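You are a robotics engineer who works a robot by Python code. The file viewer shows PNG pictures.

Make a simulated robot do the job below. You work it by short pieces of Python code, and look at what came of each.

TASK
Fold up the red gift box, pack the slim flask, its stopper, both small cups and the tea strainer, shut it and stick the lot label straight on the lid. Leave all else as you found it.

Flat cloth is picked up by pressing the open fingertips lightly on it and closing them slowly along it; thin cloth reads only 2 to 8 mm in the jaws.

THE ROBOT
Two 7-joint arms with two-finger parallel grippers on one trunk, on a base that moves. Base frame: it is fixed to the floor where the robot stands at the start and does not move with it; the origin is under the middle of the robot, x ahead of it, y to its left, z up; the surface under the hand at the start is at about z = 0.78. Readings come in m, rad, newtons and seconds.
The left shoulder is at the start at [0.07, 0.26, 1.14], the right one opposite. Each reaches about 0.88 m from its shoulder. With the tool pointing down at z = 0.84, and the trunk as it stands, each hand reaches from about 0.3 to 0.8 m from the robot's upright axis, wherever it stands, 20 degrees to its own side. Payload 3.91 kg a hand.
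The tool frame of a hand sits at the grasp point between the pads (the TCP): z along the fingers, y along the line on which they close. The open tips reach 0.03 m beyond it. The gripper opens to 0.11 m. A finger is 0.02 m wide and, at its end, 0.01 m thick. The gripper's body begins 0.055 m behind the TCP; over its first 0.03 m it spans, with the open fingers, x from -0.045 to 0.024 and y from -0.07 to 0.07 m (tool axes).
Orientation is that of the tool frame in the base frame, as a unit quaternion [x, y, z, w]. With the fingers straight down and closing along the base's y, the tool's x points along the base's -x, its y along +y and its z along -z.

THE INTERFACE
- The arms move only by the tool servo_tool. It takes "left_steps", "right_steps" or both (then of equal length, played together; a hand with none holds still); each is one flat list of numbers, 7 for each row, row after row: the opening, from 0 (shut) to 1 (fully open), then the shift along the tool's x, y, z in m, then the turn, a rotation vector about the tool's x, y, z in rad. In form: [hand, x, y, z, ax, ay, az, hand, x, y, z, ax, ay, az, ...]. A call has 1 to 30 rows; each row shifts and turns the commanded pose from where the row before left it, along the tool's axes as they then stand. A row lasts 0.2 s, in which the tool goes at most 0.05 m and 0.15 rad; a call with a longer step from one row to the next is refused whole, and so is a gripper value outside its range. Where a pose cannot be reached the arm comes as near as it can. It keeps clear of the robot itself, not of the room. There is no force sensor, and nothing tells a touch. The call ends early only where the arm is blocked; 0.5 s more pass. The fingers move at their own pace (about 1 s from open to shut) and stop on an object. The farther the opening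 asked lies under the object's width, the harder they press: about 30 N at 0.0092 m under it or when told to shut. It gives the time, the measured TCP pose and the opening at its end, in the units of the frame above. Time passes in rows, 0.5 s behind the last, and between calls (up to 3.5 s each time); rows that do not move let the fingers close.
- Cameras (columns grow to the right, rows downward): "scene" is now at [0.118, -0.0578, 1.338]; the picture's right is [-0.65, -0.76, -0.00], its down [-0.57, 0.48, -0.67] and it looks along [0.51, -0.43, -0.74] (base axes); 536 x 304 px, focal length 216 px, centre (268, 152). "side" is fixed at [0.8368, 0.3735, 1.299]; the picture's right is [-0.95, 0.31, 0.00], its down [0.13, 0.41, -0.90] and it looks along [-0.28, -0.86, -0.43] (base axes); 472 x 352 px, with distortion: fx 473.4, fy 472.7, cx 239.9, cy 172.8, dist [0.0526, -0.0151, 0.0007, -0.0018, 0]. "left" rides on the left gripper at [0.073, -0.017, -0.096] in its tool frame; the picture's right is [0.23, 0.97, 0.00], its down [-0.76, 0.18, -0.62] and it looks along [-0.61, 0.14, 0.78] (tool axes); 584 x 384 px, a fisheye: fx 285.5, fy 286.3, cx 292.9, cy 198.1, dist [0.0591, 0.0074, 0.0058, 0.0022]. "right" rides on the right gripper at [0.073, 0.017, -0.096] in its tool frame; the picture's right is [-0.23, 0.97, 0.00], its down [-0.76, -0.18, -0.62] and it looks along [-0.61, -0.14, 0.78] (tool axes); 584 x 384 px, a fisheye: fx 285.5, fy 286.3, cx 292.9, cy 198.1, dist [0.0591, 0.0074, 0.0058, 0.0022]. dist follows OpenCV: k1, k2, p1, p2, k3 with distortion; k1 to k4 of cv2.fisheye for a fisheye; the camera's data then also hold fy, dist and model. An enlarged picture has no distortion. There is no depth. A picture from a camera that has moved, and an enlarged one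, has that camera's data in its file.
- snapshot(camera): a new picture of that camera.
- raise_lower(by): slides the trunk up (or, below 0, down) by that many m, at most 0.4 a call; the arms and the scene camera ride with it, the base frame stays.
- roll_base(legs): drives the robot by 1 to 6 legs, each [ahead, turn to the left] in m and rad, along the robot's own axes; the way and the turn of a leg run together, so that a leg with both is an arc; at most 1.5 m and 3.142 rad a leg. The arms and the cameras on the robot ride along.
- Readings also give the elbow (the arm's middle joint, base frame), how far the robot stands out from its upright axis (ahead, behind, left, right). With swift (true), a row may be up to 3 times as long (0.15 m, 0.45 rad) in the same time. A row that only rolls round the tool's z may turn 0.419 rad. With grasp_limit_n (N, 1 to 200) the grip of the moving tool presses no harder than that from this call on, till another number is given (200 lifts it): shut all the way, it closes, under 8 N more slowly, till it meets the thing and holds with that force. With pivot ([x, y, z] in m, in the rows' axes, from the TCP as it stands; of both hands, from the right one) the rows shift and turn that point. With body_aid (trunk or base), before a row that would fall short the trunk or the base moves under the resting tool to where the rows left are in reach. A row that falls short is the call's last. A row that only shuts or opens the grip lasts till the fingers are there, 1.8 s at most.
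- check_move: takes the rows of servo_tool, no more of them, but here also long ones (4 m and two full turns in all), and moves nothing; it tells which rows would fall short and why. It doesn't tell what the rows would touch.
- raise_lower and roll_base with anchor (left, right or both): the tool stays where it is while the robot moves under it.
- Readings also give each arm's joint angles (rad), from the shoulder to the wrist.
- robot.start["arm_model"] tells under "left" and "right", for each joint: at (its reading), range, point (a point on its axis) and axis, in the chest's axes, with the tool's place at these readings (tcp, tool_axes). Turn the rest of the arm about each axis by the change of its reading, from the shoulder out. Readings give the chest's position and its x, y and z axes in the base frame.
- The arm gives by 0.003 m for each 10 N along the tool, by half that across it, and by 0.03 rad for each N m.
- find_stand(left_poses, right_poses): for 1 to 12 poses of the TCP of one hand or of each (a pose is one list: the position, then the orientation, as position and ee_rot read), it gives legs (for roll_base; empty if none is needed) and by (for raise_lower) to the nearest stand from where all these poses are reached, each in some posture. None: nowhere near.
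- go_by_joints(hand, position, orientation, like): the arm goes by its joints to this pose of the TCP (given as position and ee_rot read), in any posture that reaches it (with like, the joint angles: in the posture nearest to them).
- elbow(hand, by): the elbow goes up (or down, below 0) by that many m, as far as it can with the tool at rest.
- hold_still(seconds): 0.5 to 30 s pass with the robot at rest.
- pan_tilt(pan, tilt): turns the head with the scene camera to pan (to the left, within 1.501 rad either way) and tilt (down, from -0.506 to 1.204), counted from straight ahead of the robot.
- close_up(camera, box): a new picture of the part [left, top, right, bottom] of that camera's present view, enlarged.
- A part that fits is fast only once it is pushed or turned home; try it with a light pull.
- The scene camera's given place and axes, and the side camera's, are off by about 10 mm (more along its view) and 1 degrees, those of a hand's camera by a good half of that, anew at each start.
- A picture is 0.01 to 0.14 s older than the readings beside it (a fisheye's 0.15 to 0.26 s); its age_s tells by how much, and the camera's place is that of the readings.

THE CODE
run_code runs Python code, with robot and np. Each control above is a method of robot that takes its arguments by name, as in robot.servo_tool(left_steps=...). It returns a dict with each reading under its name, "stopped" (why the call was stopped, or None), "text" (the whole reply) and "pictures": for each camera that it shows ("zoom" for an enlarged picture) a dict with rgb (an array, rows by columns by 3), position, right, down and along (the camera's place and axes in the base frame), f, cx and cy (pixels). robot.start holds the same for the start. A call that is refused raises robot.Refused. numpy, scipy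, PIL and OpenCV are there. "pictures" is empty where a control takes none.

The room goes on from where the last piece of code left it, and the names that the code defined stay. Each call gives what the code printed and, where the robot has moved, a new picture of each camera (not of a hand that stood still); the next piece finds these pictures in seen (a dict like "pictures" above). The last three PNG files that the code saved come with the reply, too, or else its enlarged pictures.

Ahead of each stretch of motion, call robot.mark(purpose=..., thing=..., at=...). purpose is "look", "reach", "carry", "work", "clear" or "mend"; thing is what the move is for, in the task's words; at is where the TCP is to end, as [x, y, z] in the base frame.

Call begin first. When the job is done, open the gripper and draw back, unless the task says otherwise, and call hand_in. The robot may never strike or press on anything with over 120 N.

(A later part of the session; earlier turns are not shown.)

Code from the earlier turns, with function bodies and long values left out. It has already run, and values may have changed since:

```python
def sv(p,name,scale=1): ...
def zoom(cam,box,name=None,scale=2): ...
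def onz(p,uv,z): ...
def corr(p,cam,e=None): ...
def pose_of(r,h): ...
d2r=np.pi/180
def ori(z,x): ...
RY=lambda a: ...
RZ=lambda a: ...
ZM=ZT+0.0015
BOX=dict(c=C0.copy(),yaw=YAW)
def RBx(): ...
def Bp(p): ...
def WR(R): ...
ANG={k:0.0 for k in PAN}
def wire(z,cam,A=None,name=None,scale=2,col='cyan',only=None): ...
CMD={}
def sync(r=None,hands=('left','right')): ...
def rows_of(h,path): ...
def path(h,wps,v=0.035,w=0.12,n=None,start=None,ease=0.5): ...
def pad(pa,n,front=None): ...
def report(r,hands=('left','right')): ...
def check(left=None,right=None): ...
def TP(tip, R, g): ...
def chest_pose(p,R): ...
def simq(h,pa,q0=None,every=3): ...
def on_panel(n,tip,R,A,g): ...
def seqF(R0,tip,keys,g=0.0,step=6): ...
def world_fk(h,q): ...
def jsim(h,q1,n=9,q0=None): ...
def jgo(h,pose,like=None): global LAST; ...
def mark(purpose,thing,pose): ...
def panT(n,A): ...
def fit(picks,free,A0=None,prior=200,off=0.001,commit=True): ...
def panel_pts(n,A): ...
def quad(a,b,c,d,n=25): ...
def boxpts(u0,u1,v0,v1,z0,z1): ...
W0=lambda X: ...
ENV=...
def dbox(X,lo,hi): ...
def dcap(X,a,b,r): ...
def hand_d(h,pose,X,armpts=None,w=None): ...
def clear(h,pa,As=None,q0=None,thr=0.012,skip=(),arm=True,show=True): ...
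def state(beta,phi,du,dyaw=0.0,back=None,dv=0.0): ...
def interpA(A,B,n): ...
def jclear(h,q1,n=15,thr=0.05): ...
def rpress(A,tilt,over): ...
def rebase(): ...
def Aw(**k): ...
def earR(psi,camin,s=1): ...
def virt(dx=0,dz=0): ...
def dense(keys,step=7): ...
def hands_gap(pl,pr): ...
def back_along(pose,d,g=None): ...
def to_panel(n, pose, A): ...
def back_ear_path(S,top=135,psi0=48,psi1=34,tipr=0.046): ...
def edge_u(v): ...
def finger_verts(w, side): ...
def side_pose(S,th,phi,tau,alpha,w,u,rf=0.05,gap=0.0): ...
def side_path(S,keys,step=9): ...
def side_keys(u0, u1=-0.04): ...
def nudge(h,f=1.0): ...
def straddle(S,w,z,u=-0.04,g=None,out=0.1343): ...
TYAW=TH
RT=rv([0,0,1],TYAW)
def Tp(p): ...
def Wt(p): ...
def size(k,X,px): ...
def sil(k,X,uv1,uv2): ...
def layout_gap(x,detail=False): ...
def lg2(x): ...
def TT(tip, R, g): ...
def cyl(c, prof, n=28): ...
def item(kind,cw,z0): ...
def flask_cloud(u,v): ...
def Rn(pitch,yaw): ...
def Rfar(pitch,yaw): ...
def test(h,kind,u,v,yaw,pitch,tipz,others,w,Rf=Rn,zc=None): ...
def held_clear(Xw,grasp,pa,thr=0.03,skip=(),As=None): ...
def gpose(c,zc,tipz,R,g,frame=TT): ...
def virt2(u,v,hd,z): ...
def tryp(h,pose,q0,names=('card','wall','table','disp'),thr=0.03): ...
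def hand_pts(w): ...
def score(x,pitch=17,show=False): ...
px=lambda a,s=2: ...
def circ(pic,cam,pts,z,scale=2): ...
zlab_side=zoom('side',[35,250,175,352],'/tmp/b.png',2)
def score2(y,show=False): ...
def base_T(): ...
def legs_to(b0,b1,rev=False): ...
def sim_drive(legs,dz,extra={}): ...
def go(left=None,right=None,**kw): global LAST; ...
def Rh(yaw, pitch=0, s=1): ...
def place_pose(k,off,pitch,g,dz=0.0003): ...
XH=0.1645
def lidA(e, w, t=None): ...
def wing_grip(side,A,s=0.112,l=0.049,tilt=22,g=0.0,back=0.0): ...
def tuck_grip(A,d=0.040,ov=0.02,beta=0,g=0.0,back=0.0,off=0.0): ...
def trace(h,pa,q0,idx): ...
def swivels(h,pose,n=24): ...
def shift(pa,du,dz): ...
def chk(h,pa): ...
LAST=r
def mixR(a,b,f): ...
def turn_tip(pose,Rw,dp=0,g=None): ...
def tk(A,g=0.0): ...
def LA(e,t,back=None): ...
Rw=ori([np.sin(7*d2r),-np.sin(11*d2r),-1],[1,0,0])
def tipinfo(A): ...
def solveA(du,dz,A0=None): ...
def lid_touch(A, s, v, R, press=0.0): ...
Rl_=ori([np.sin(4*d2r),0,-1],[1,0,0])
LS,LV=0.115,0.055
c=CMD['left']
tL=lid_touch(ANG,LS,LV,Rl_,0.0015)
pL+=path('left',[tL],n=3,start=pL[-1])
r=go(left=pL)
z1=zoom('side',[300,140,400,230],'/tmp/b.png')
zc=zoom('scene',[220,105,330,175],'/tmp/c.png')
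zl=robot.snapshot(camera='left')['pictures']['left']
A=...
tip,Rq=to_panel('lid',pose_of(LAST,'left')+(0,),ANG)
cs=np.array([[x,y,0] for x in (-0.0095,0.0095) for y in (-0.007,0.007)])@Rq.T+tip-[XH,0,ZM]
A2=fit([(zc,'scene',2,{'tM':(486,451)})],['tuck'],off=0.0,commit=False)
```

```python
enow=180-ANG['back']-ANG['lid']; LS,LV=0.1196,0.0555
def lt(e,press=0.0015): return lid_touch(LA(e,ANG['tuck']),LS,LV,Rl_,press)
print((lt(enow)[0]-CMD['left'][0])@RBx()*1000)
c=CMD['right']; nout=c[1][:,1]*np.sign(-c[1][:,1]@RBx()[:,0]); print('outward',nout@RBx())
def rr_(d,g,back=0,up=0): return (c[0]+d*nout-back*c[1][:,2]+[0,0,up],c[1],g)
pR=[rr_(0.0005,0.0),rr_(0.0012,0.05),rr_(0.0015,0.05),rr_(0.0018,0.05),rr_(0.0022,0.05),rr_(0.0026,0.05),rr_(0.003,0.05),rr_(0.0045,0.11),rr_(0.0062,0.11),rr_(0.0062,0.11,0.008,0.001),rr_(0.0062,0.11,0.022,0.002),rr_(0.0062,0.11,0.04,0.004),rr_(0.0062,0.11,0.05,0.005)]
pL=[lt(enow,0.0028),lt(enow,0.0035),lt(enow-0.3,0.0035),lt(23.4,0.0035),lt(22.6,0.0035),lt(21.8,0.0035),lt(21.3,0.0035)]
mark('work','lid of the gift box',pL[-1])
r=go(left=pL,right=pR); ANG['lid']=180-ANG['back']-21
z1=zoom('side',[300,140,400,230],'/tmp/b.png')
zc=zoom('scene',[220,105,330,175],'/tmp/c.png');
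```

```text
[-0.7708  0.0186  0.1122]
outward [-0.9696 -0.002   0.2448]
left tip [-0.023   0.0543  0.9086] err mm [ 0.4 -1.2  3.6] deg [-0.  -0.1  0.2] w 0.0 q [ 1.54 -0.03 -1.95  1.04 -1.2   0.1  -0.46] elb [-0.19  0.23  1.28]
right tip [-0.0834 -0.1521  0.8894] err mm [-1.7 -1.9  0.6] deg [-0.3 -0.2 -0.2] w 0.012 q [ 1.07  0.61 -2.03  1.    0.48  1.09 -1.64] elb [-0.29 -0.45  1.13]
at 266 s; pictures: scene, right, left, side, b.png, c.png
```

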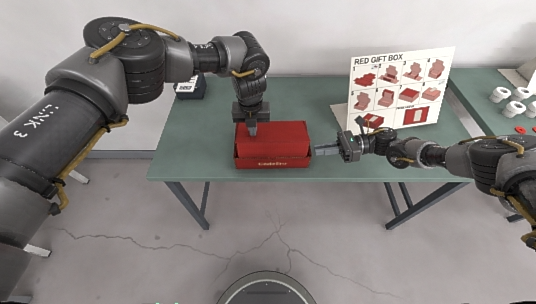

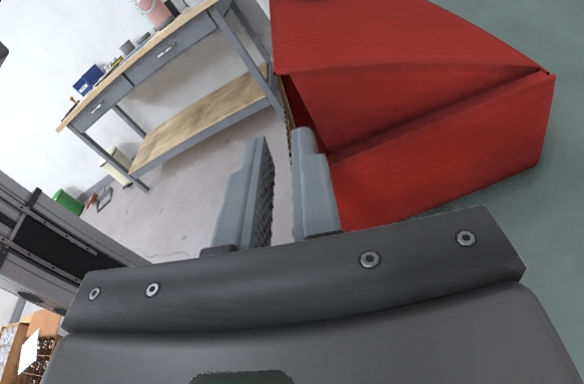

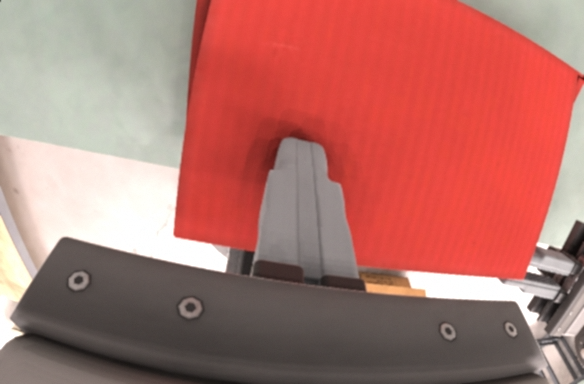

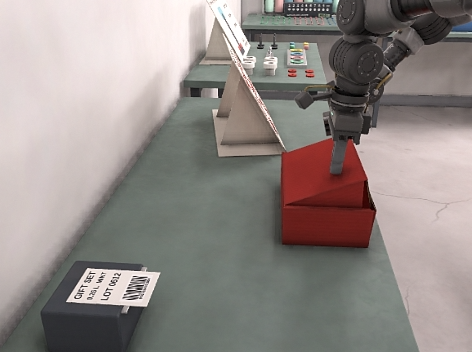

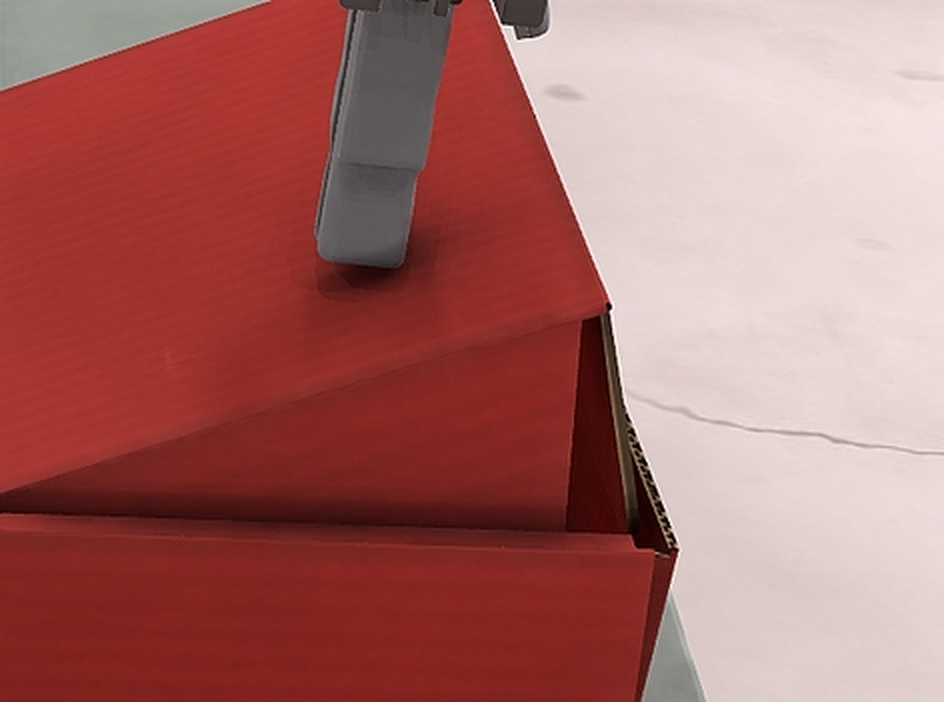

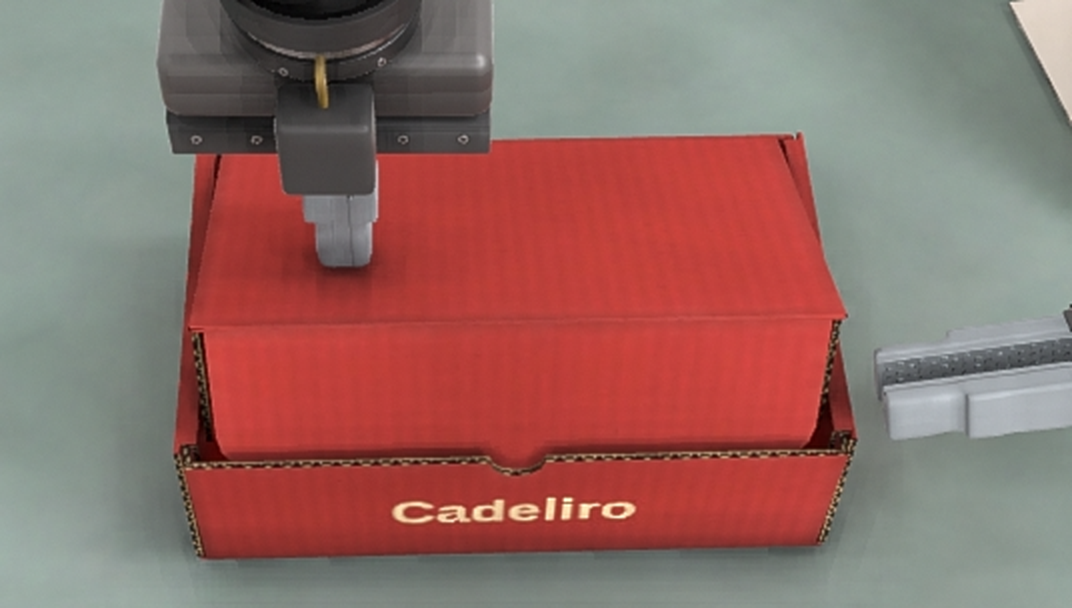

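```python
zl=robot.snapshot(camera='left')['pictures']['left']
A=fit([(zc,'scene',2,{'lL':(191,327),'lR':(844,317),'fL':(188,465),'fR':(850,456),'notch':(518,460)}),(z1,'side',2,{'lL':(606,308),'fL':(673,550),'oLF':(653,551)}),(zl,'left',1,{'lL':(176,235),'lR':(524,277),'oRB':(581,78)})],['du','dv','dyaw','lid','front'],off=0.0,commit=False)
print('e',180-A['back']-A['lid']); ANG.update(A); rebase(); enow=180-ANG['back']-ANG['lid']
tip,Rq=to_panel('lid',pose_of(LAST,'left')+(0,),ANG); cs=np.array([[x,y,0] for x in (-0.0095,0.0095) for y in (-0.007,0.007)])@Rq.T+tip-[XH,0,ZM]; print(cs.round(4))
LS=cs[:2,0].mean(); LV=cs[:,1].mean(); Rl_=RBx().T@CMD['left'][1]
es=np.linspace(enow,-0.5,11)[1:]
pL=[lt(e,0.0045) for e in es]; print(((pL[0][0]-CMD['left'][0])@RBx()*1000).round(1), Bp(pL[-1][0])-[0,0,0.03])
mark('work','lid of the gift box',pL[-1])
r=go(left=pL); ANG['lid']=180-ANG['back']; ANG['tuck']=88
z1=zoom('side',[270,135,400,260],'/tmp/b.png')
zc=zoom('scene',[220,105,330,175],'/tmp/c.png');
```

```text
rms 1.84 du -5.8±0.4, dv -10.7±0.4, dyaw 1.2±0.1, lid 64.6±0.2, front 87.2±0.4
e 22.40758273707948
[[ 0.1138  0.0725 -0.002 ]
 [ 0.114   0.0585 -0.0019]
 [ 0.0968  0.0722 -0.0105]
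 [ 0.097   0.0582 -0.0104]]
[-2.9 -1.2 -5.2] [-0.0274  0.0654  0.8593]
left tip [-0.025   0.0659  0.8636] err mm [0.3 0.5 4.2] deg [-0.  -0.1  0.2] w 0.0 q [ 1.46 -0.04 -1.97  1.   -1.14  0.05 -0.47] elb [-0.18  0.24  1.24]
at 269 s; pictures: scene, left, side, b.png, c.png
```

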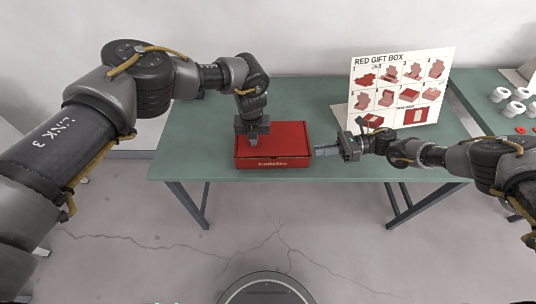

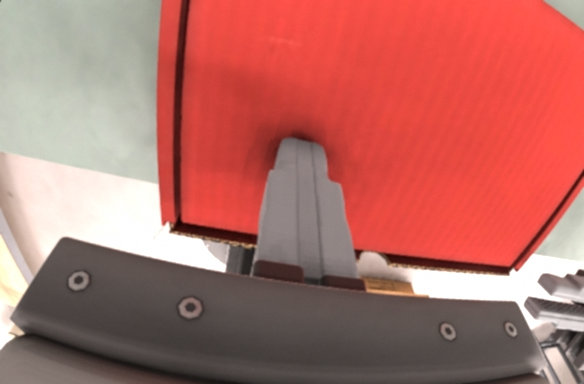

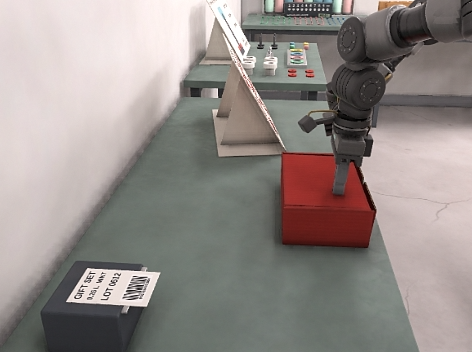

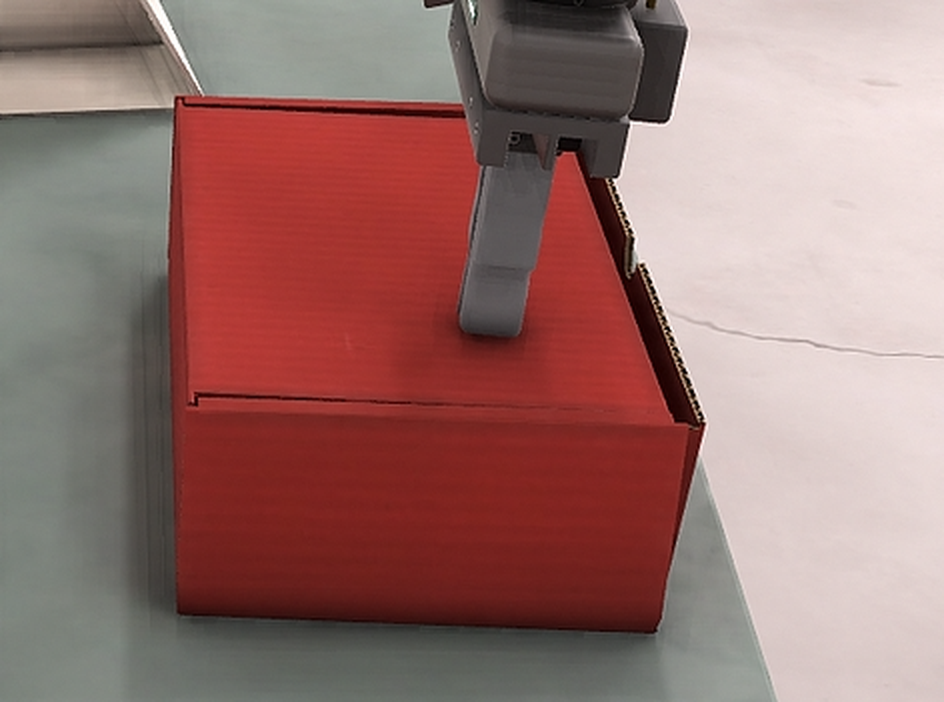

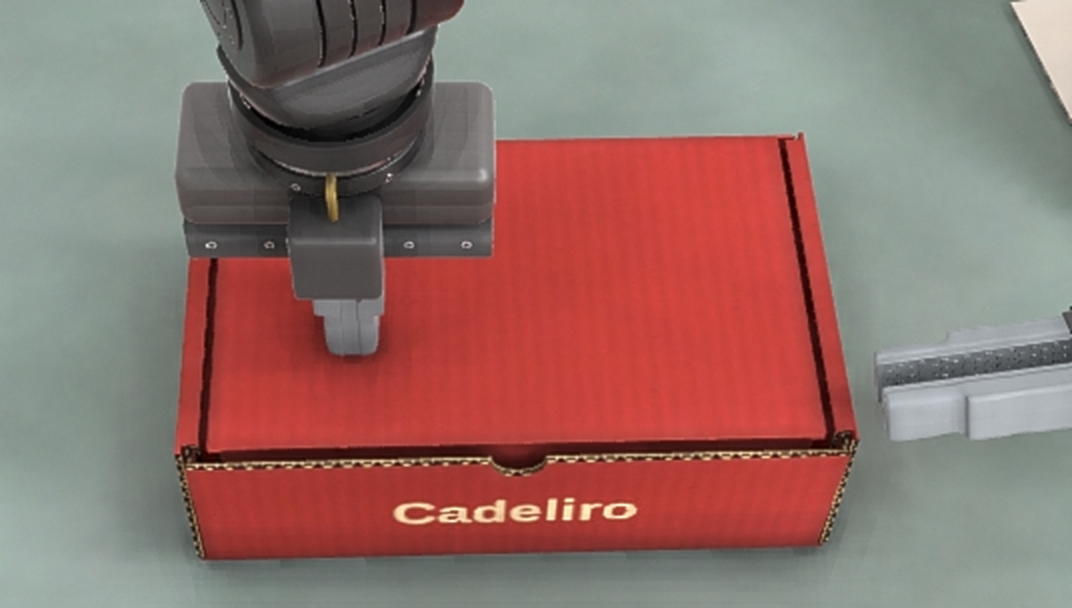

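```python
Rp_=RZ(42)@ori([np.cos(22*d2r),0,-np.sin(22*d2r)],[0,0,1])
def wall_touch(u,v,z,R):
    cs=np.array([[x,y,0] for x in (-0.0095,0.0095) for y in (-0.0075,0.0075)])@R.T; k=np.argmax(cs[:,0]); return TP(np.array([u,v,z])-cs[k],R,0.0)
pre=wall_touch(-0.100,0.028,0.847,Rp_); push=wall_touch(-0.0805,0.028,0.847,Rp_)
c=CMD['right']
mid=TP([-0.122,-0.10,0.872],mixR(RBx().T@c[1],Rp_,0.6),0.0)
pR=path('right',[mid,pre],v=0.035); pR2=path('right',[push],n=5,start=pre)
clear('right',pR+pR2,thr=0.02); hands_gap([CMD['left']],pR+pR2); print(robot.check_move(right_steps=rows_of('right',pR+pR2))['text'])
trace('right',pR+pR2,LAST['right_joint angles'],(0,3,6,9));
```

```text
right 16 rows; ik err 0.0 finger-front -4@15; finger-tuck -1@15; finger-outR 11@1; finger-lid 12@15; finger-topR 12@0; finger-eFR 16@2; finger-inR 17@0; finger-flask 17@15; body-front 19@15
   qmin [ 0.84  0.43 -2.15  1.11  0.44 -0.51 -2.2 ] qmax [ 1.14  0.78 -1.89  1.77  0.58  0.97 -1.67]
gap between hands 59 mm
every row is in reach
   0 [ 1.   0.7 -1.8  1.1  0.1  1.  -1.9] elb [-0.23 -0.47  1.13]
   3 [ 0.9  0.8 -1.8  1.6  0.2  0.4 -2. ] elb [-0.27 -0.51  1.13]
   6 [ 0.8  0.8 -1.7  1.8  0.3 -0.  -2.1] elb [-0.29 -0.5   1.1 ]
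   9 [ 0.7  0.5 -1.7  1.7  0.4 -0.4 -2.3] elb [-0.27 -0.42  1.03]
   15 [ 0.7  0.5 -1.7  1.6  0.4 -0.4 -2.3] elb [-0.26 -0.39  1.03] worst 0.000
at 269 s; pictures: scene, side
```

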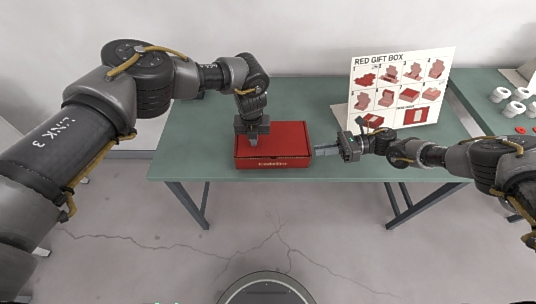

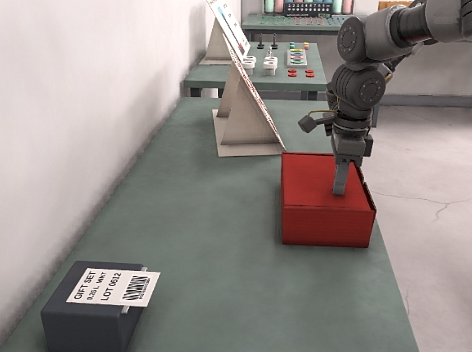

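```python
mark('work','front wall of the gift box',push)
r=go(right=pR+pR2); report(r,('left',))
z1=zoom('side',[270,135,400,260],'/tmp/b.png')
zc=zoom('scene',[220,105,330,175],'/tmp/c.png');
```

```text
right tip [-0.088   0.0296  0.8388] err mm [ 0.1 -1.5  0.5] deg [-0.1 -0.4 -0. ] w 0.0 q [ 0.9   0.42 -1.98  1.64  0.57 -0.5  -2.12] elb [-0.3  -0.37  1.06]
left tip [-0.0251  0.0636  0.8615] err mm [ 0.1 -1.8  2.1] deg [ 0.1 -0.1  0.2] w 0.0 q [ 1.47 -0.04 -1.97  1.01 -1.14  0.05 -0.47] elb [-0.18  0.24  1.24]
at 272 s; pictures: scene, right, side, b.png, c.png
```

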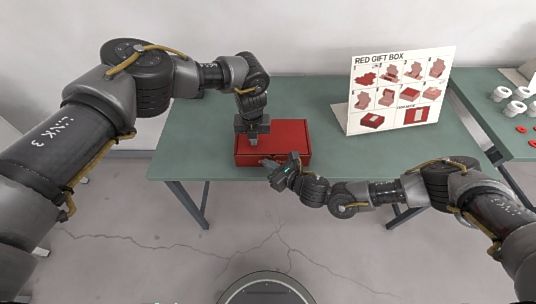

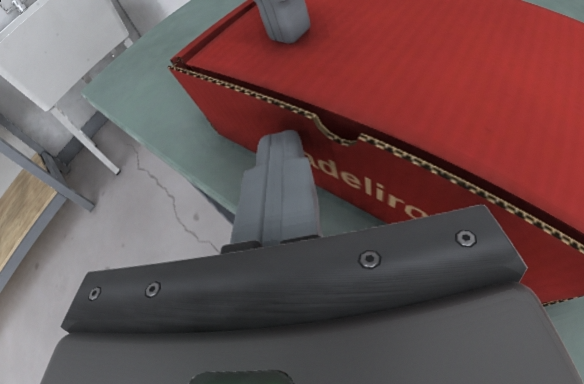

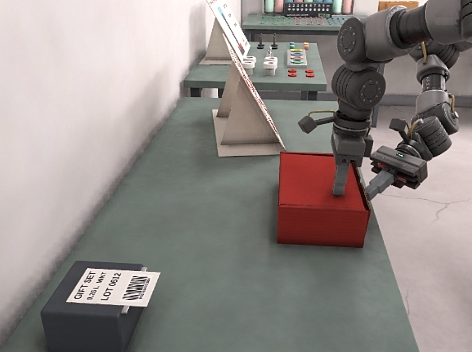

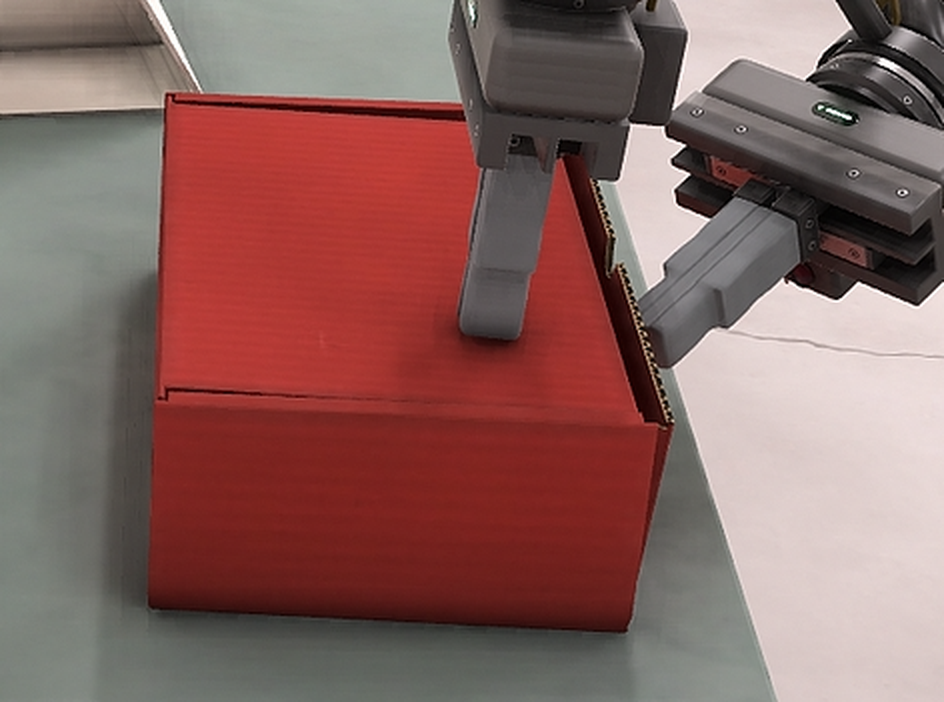

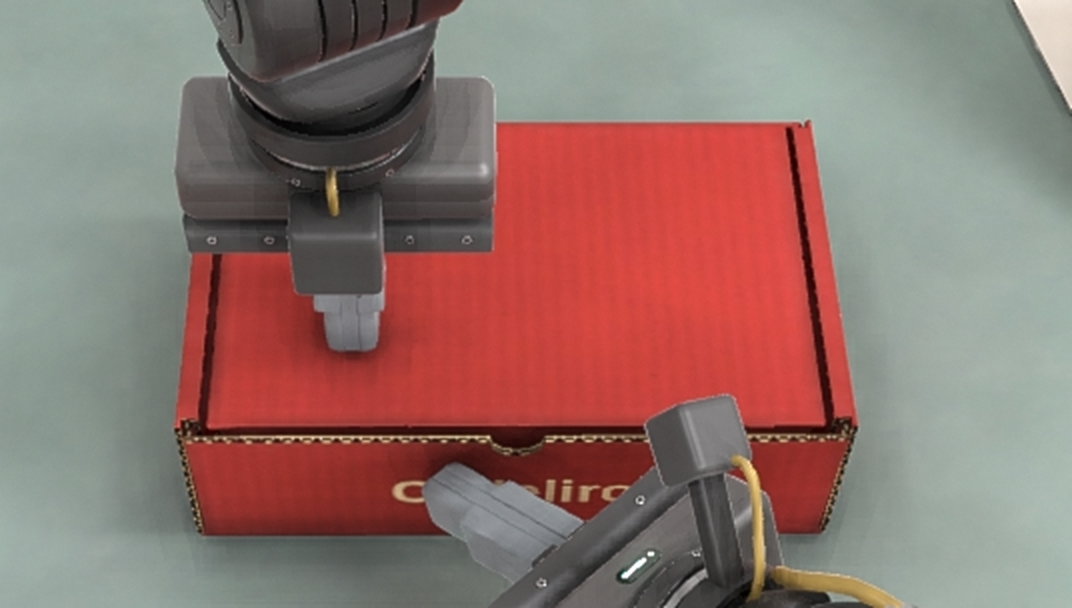

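```python
zr=robot.snapshot(camera='right')['pictures']['right']
ANG['front']=88.7
A=fit([(zc,'scene',2,{'fL':(187,439),'fR':(849,438),'notch':(516,439),'oRB':(809,122),'oRF0':(826,531),'oLF0':(199,533)}),(z1,'side',2,{'oLF':(656,425),'oLB':(158,400),'oRB':(167,95),'oLF0':(628,629)})],['du','dv','dyaw','front'],off=0.0,commit=False)
ANG.update(A); rebase(); print('box',Tp(BOX['c']).round(4),(BOX['yaw']-TYAW)/d2r)
print('bar',np.array([Tp(x) for x in onz(corr(zlab_side,'side'),px([[616,428],[751,126]]),0.855)]).round(4),'disp',np.array([Tp(x) for x in onz(corr(zlab_side,'side'),px([[562,455],[722,108],[42,425],[278,78]]),0.853)]).round(3))
for k in ('flask','cupL','cupR','stopper','strainer'): ENV.pop(k,None)
REAL=LAST
def labpath(yaw):
    pk=TT([0.348,0.372,0.8558],Rh(yaw),0.2)
    R8=RY(8)@Rh(yaw)
    return path('left',[TT([0.30,0.372,0.90],Rh(yaw),0),TT([0.12,0.27,0.925],RY(4)@Rh(yaw),0),TP([-0.03,0.05,0.915],R8,0),TP([-0.039,0.0,0.878],R8,0)],v=0.04,start=pk)
try:
  for (u,z,yaw) in [(-0.57,1.05,0),(-0.57,1.0,0),(-0.57,1.0,-12),(-0.52,1.12,0),(-0.52,1.12,-15),(-0.48,1.2,0),(-0.48,1.16,-15)]:
    LAST=virt2(u,0.007,0,z); print('--',u,z,yaw)
    pa=labpath(yaw); trace('left',pa,[1.1,0.5,-1.5,0.8,0.4,-0.2,-0.2],(0,8,12))
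finally: LAST=REAL
```

```text
rms 0.98 du 7.6±0.3, dv -0.9±0.4, dyaw -1.1±0.1, front 87.8±0.5
box [ 0.0745 -0.009   0.    ] 0.3811637930937626
bar [[0.3549 0.4198 0.855 ]
 [0.3549 0.3203 0.855 ]] disp [[0.364 0.426 0.853]
 [0.364 0.312 0.853]
 [0.471 0.428 0.853]
 [0.471 0.311 0.853]]
-- -0.57 1.05 0
   0 [ 1.2  0.5 -1.4  0.8  0.3 -0.2 -0.3] elb [-0.19  0.43  0.93]
   8 [ 1.1  0.8 -1.4  2.1  0.8 -1.1 -0.8] elb [-0.25  0.52  0.92]
   12 [ 0.6 -0.  -0.8  2.1  1.3 -1.  -2.3] elb [-0.28  0.24  0.74]
   17 [ 0.4 -0.3 -0.9  1.8  1.3 -0.6 -2.3] elb [-0.34  0.12  0.74] worst 0.000
-- -0.57 1.0 0
   0 [ 1.3  0.6 -1.4  1.   0.2 -0.3 -0.2] elb [-0.19  0.45  0.9 ]
   8 [ 1.2  0.8 -1.4  2.1  0.4 -1.2 -0.5] elb [-0.25  0.53  0.91]
   12 [ 1.9  0.4 -2.3  2.2  0.8 -1.7 -0.1] elb [-0.15  0.39  1.08]
   17 [ 1.6  0.1 -2.   2.   0.5 -1.8 -0. ] elb [-0.12  0.27  1.  ] worst 0.000
-- -0.57 1.0 -12
   0 [ 1.3  0.6 -1.4  0.8  0.1  0.  -0.2] elb [-0.19  0.46  0.91]
   8 [ 1.2  1.  -1.3  2.1  0.1 -0.9 -0.2] elb [-0.28  0.56  0.93]
   12 [ 1.3  0.6 -1.6  2.2  0.8 -1.3 -0.8] elb [-0.19  0.46  0.91]
   17 [ 1.7  0.1 -2.2  2.   0.8 -1.6 -0.1] elb [-0.13  0.29  1.04] worst 0.000
-- -0.52 1.12 0
   0 [ 1.   0.6 -1.4  1.   0.5 -0.3 -0.3] elb [-0.17  0.46  0.95]
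   8 [ 0.8  0.7 -1.4  2.1  1.2 -0.9 -1.2] elb [-0.24  0.5   0.91]
   12 [ 0.4  0.1 -0.9  2.2  1.3 -0.8 -2.2] elb [-0.3   0.27  0.77]
   17 [ 0.2 -0.3 -1.   1.9  1.2 -0.5 -2.2] elb [-0.36  0.14  0.77] worst 0.000
-- -0.52 1.12 -15
   0 [ 1.1  0.6 -1.4  0.9  0.4  0.1 -0.2] elb [-0.17  0.47  0.97]
   8 [ 0.9  1.  -1.4  2.1  0.6 -0.7 -0.6] elb [-0.27  0.57  0.97]
   12 [ 0.7  0.5 -1.3  2.2  1.1 -0.9 -1.4] elb [-0.24  0.44  0.86]
   17 [ 0.4  0.  -1.2  2.   1.1 -0.7 -1.8] elb [-0.3   0.26  0.77] worst 0.000
-- -0.48 1.2 0
   0 [ 0.9  0.6 -1.4  1.   0.6 -0.2 -0.3] elb [-0.15  0.45  0.99]
   8 [ 0.5  0.7 -1.4  2.1  1.2 -0.7 -1.3] elb [-0.25  0.49  0.94]
   12 [ 0.2  0.2 -1.1  2.1  1.2 -0.6 -1.9] elb [-0.32  0.32  0.84]
   17 [ 0.1 -0.2 -1.   1.8  1.1 -0.3 -2. ] elb [-0.37  0.17  0.83] worst 0.000
-- -0.48 1.16 -15
   0 [ 1.   0.7 -1.4  1.   0.5  0.1 -0.2] elb [-0.16  0.49  0.98]
   8 [ 0.7  1.  -1.4  2.1  0.8 -0.6 -0.8] elb [-0.26  0.56  0.98]
   12 [ 0.5  0.5 -1.3  2.3  1.1 -0.8 -1.5] elb [-0.25  0.43  0.86]
   17 [ 0.2  0.1 -1.2  2.   1.1 -0.6 -1.8] elb [-0.31  0.26  0.79] worst 0.000
at 272 s; pictures: none, as the robot has not moved
```

```python
cl=CMD['left']; cr=CMD['right']; uu=RBx()[:,0]
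pL=[(cl[0]-[0,0,d],cl[1],0) for d in (0.002,0.0045,0.0045)]
pR=[(cr[0]+d*uu,cr[1],0) for d in (0,0,0.001,0.0025,0.004,0.0055,0.0062)]
mark('work','front wall of the gift box',pR[-1])
r=go(left=pL,right=pR)
z1=zoom('side',[270,135,400,260],'/tmp/b.png')
zc=zoom('scene',[220,105,330,175],'/tmp/c.png');
```

```text
left tip [-0.0335  0.065   0.8615] err mm [ 0.5 -0.7  6.6] deg [ 0.  -0.2  0.2] w 0.0 q [ 1.46 -0.04 -1.97  1.   -1.14  0.05 -0.47] elb [-0.19  0.24  1.24]
right tip [-0.0928  0.0287  0.839 ] err mm [-2.8 -1.5  0.7] deg [-0.1 -0.4 -0.2] w 0.0 q [ 0.92  0.42 -2.01  1.62  0.57 -0.5  -2.09] elb [-0.29 -0.37  1.07]
at 274 s; pictures: scene, right, side, b.png, c.png
```

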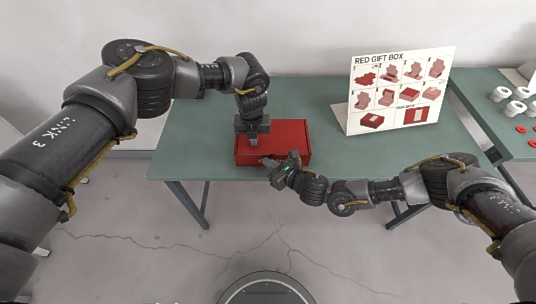

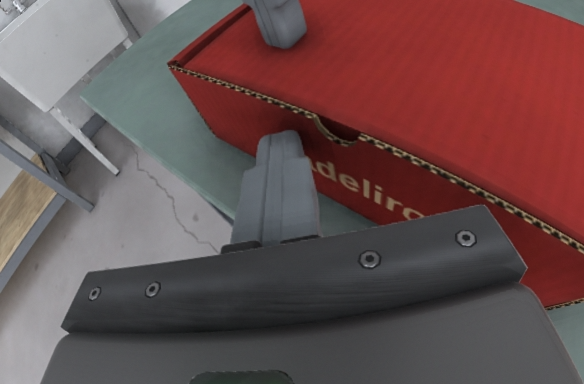

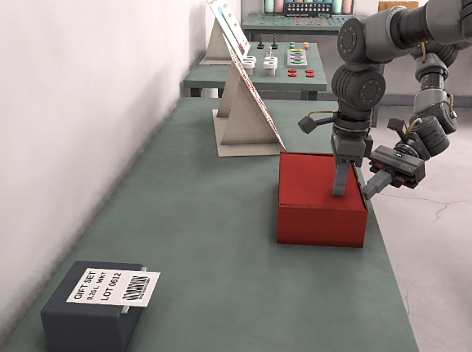

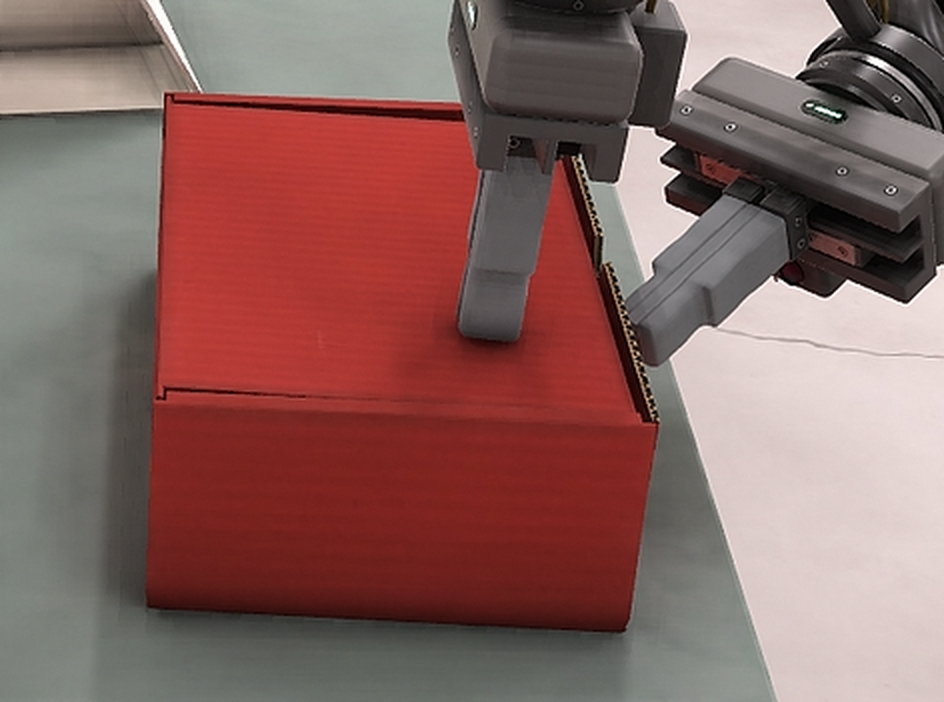

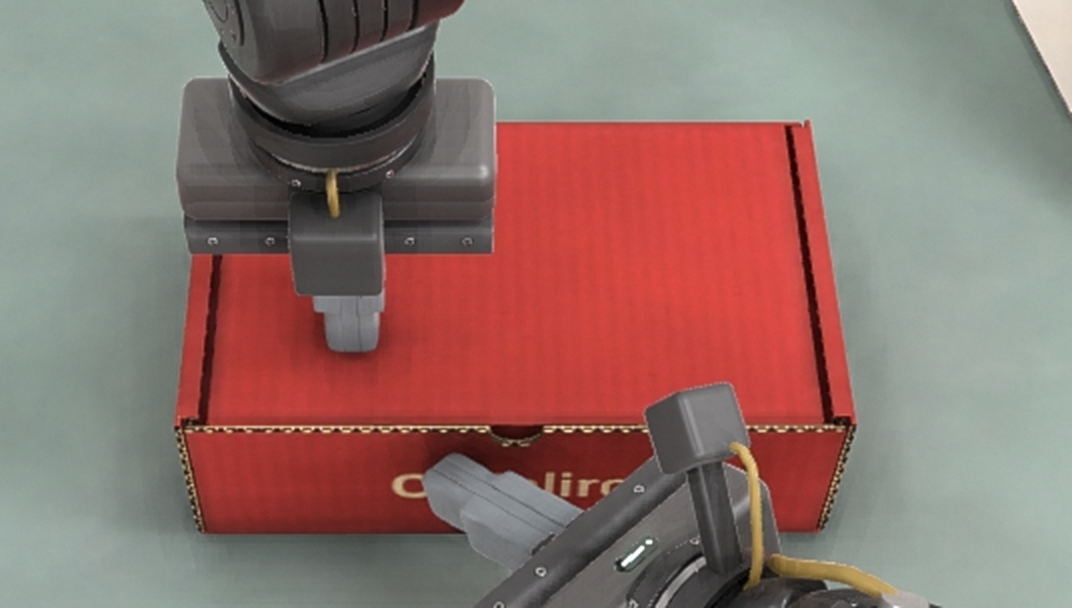

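```python
ANG['front']=90.5
DB,DZ=0.085,-0.09
def unshift(ps): return (ps[0]-RT@np.array([DB,0,0])-[0,0,DZ],ps[1],ps[2])
LV0=0.3704
preLab=TT([0.285,LV0,0.875],Rh(0),0.22)
Rpr=ori([np.sin(3*d2r),0,-1],[1,0,0])
waitR=TP([0.02,-0.115,0.925],Rpr,0.0)
cl=CMD['left']; cr=CMD['right']; tL=unshift(preLab); tR=unshift(waitR)
pR=path('right',[(cr[0]-0.018*uu,cr[1],0),TP([-0.115,-0.04,0.90],mixR(RBx().T@cr[1],Rpr,0.25),0),tR],v=0.035,w=0.11)
pL=[tuple(cl)]*2+path('left',[(cl[0]+[0,0,0.025],cl[1],0),TP([0.0,0.17,0.925],mixR(RBx().T@cl[1],RBx().T@tL[1],0.3),0.0),TP([0.085,0.32,0.96],mixR(RBx().T@cl[1],RBx().T@tL[1],0.75),0.15),tL],v=0.04,w=0.125)
print(len(pL),len(pR)); clear('left',pL,thr=0.03); clear('right',pR,thr=0.02); hands_gap(pL,pR)
trace('left',pL,LAST['left_joint angles'],(0,5,10,15)); check(left=pL,right=pR);
```

```text
23 16
left 23 rows; ik err 0.0 finger-lid -6@0
   qmin [ 0.82 -0.04 -1.97  0.99 -1.18 -0.51 -0.5 ] qmax [ 1.5   0.88 -1.48  1.72  0.74  0.05 -0.23]
right 16 rows; ik err 0.0 finger-front 15@0; finger-tuck 18@0
   qmin [ 0.9   0.26 -2.    1.51 -1.33 -0.9  -2.14] qmax [ 1.76  0.61 -1.73  2.07  0.6   0.14 -0.3 ]
gap between hands 67 mm
   0 [ 1.4 -0.  -1.9  1.  -1.2  0.  -0.5] elb [-0.12  0.23  1.23]
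   5 [ 1.5  0.3 -1.8  1.4 -1.1 -0.2 -0.3] elb [-0.12  0.34  1.25]
   10 [ 1.3  0.7 -1.6  1.7 -0.6 -0.5 -0.3] elb [-0.2   0.49  1.21]
   15 [ 1.   0.9 -1.5  1.7  0.  -0.5 -0.5] elb [-0.26  0.54  1.16]
   22 [ 0.8  0.7 -1.4  1.2  0.7 -0.3 -0.5] elb [-0.27  0.48  1.07] worst 0.000
every row is in reach
at 274 s; pictures: scene, side
```

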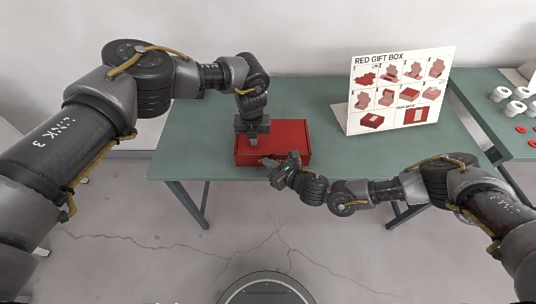

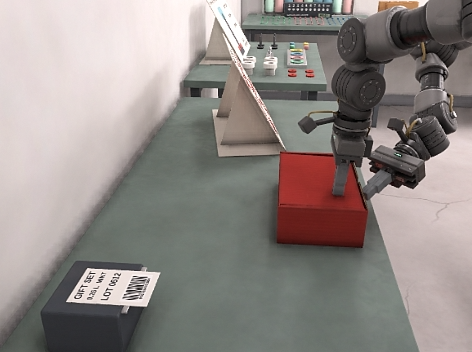

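```python
mark('reach','lot label',tL)
r=go(left=pL,right=pR)
z1=zoom('side',[270,135,400,260],'/tmp/b.png')
zc=zoom('scene',[220,105,330,175],'/tmp/c.png');
```

```text
left tip [0.1279 0.3785 0.9673] err mm [-0.1  0.   2.2] deg [ 0.  -0.1 -0.1] w 0.0242 q [ 0.87  0.7  -1.57  1.22  0.78 -0.39 -0.36] elb [-0.33  0.5   1.1 ]
right tip [-0.0638 -0.1152  1.0158] err mm [ 1.1 -0.8  0.8] deg [ 0.  -0.2 -0.1] w 0.0 q [ 1.82  0.25 -1.96  1.54 -1.23  0.19 -0.29] elb [-0.21 -0.3   1.38]
at 280 s; pictures: scene, right, left, side, b.png, c.png
```

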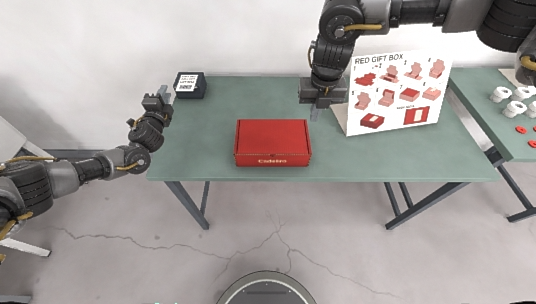

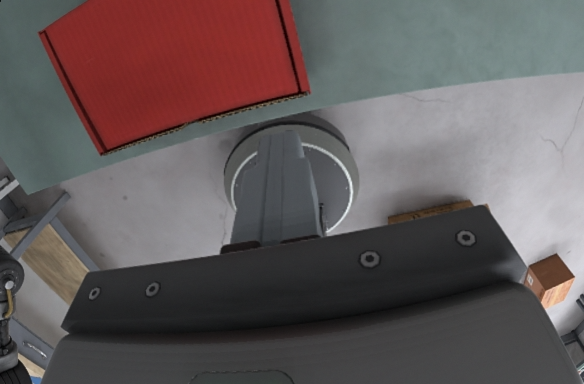

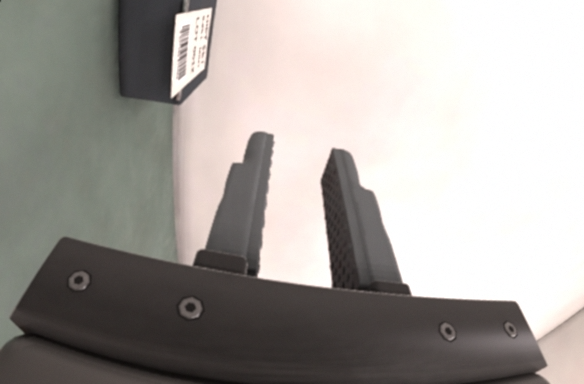

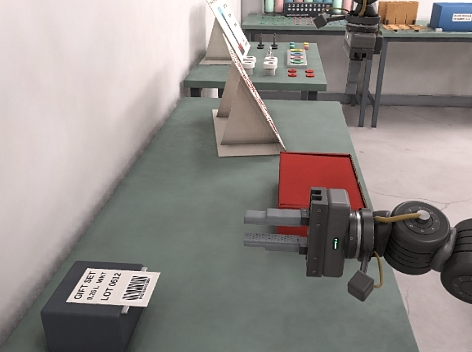

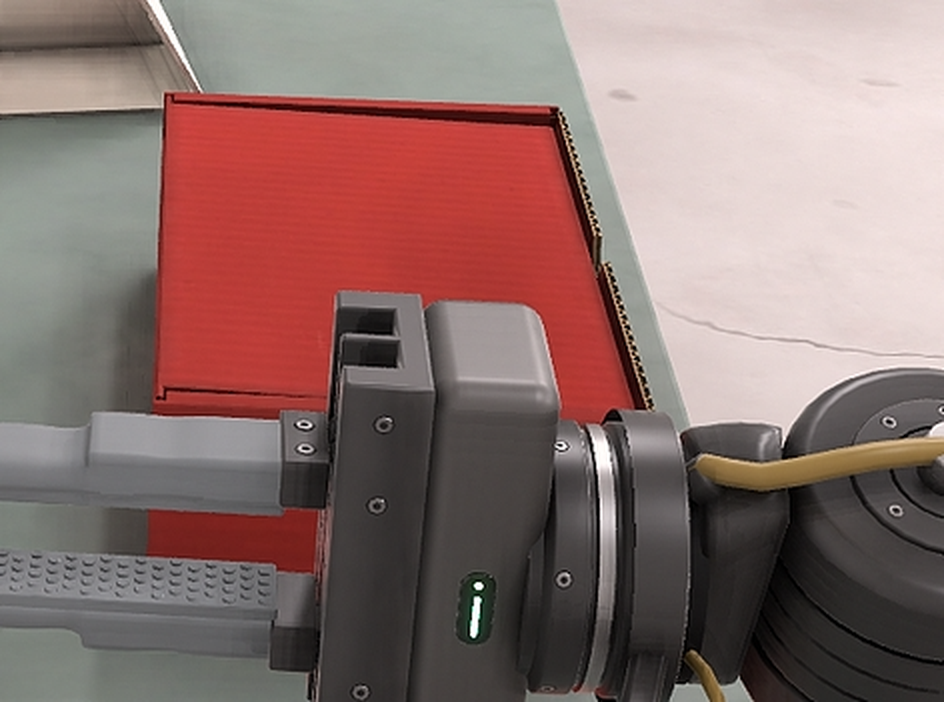

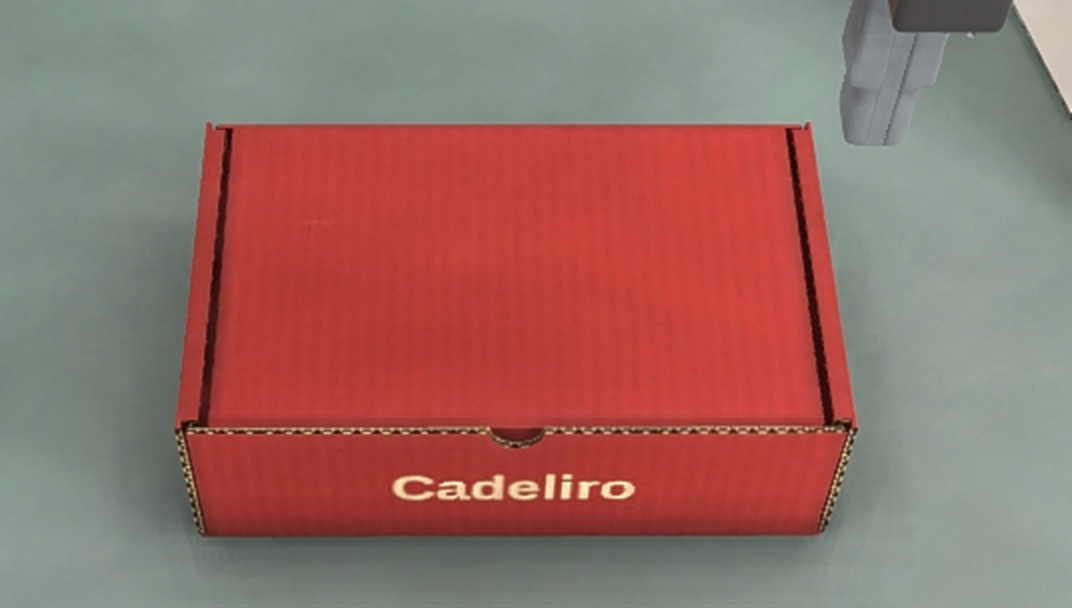

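```python
mark('reach','lot label',preLab)
r=robot.roll_base(legs=[[DB,0]]); LAST=r; print(r['stopped'],base_T())
tipL=Tp(pose_of(r,'left')[0]+0.03*pose_of(r,'left')[1][:,2]); print(tipL)
assert tipL[0]<0.315
r=robot.raise_lower(by=DZ); LAST=r; sync(); report(r); print(r['chest position'])
zl=robot.snapshot(camera='left')['pictures']['left']; sv(zl,'/tmp/a.png',2)
zs=zoom('side',[60,230,240,352],'/tmp/b.png')
zc=zoom('scene',[215,115,335,195],'/tmp/c.png');
```

```text
None [-0.4804  0.0083 -0.0464]
[0.287  0.3701 0.9661]
left tip [0.2138 0.3785 0.8781] err mm [0. 0. 0.] deg [0. 0. 0.] w 0.0242 q [ 0.87  0.7  -1.57  1.22  0.78 -0.39 -0.36] elb [-0.24  0.5   1.01]
right tip [ 0.0203 -0.1169  0.9272] err mm [0. 0. 0.] deg [0. 0. 0.] w 0.0 q [ 1.82  0.25 -1.96  1.54 -1.23  0.19 -0.29] elb [-0.12 -0.31  1.28]
[-0.0981, -0.2079, 1.2066]
at 283 s; pictures: scene, right, left, side, a.png, b.png, c.png
```

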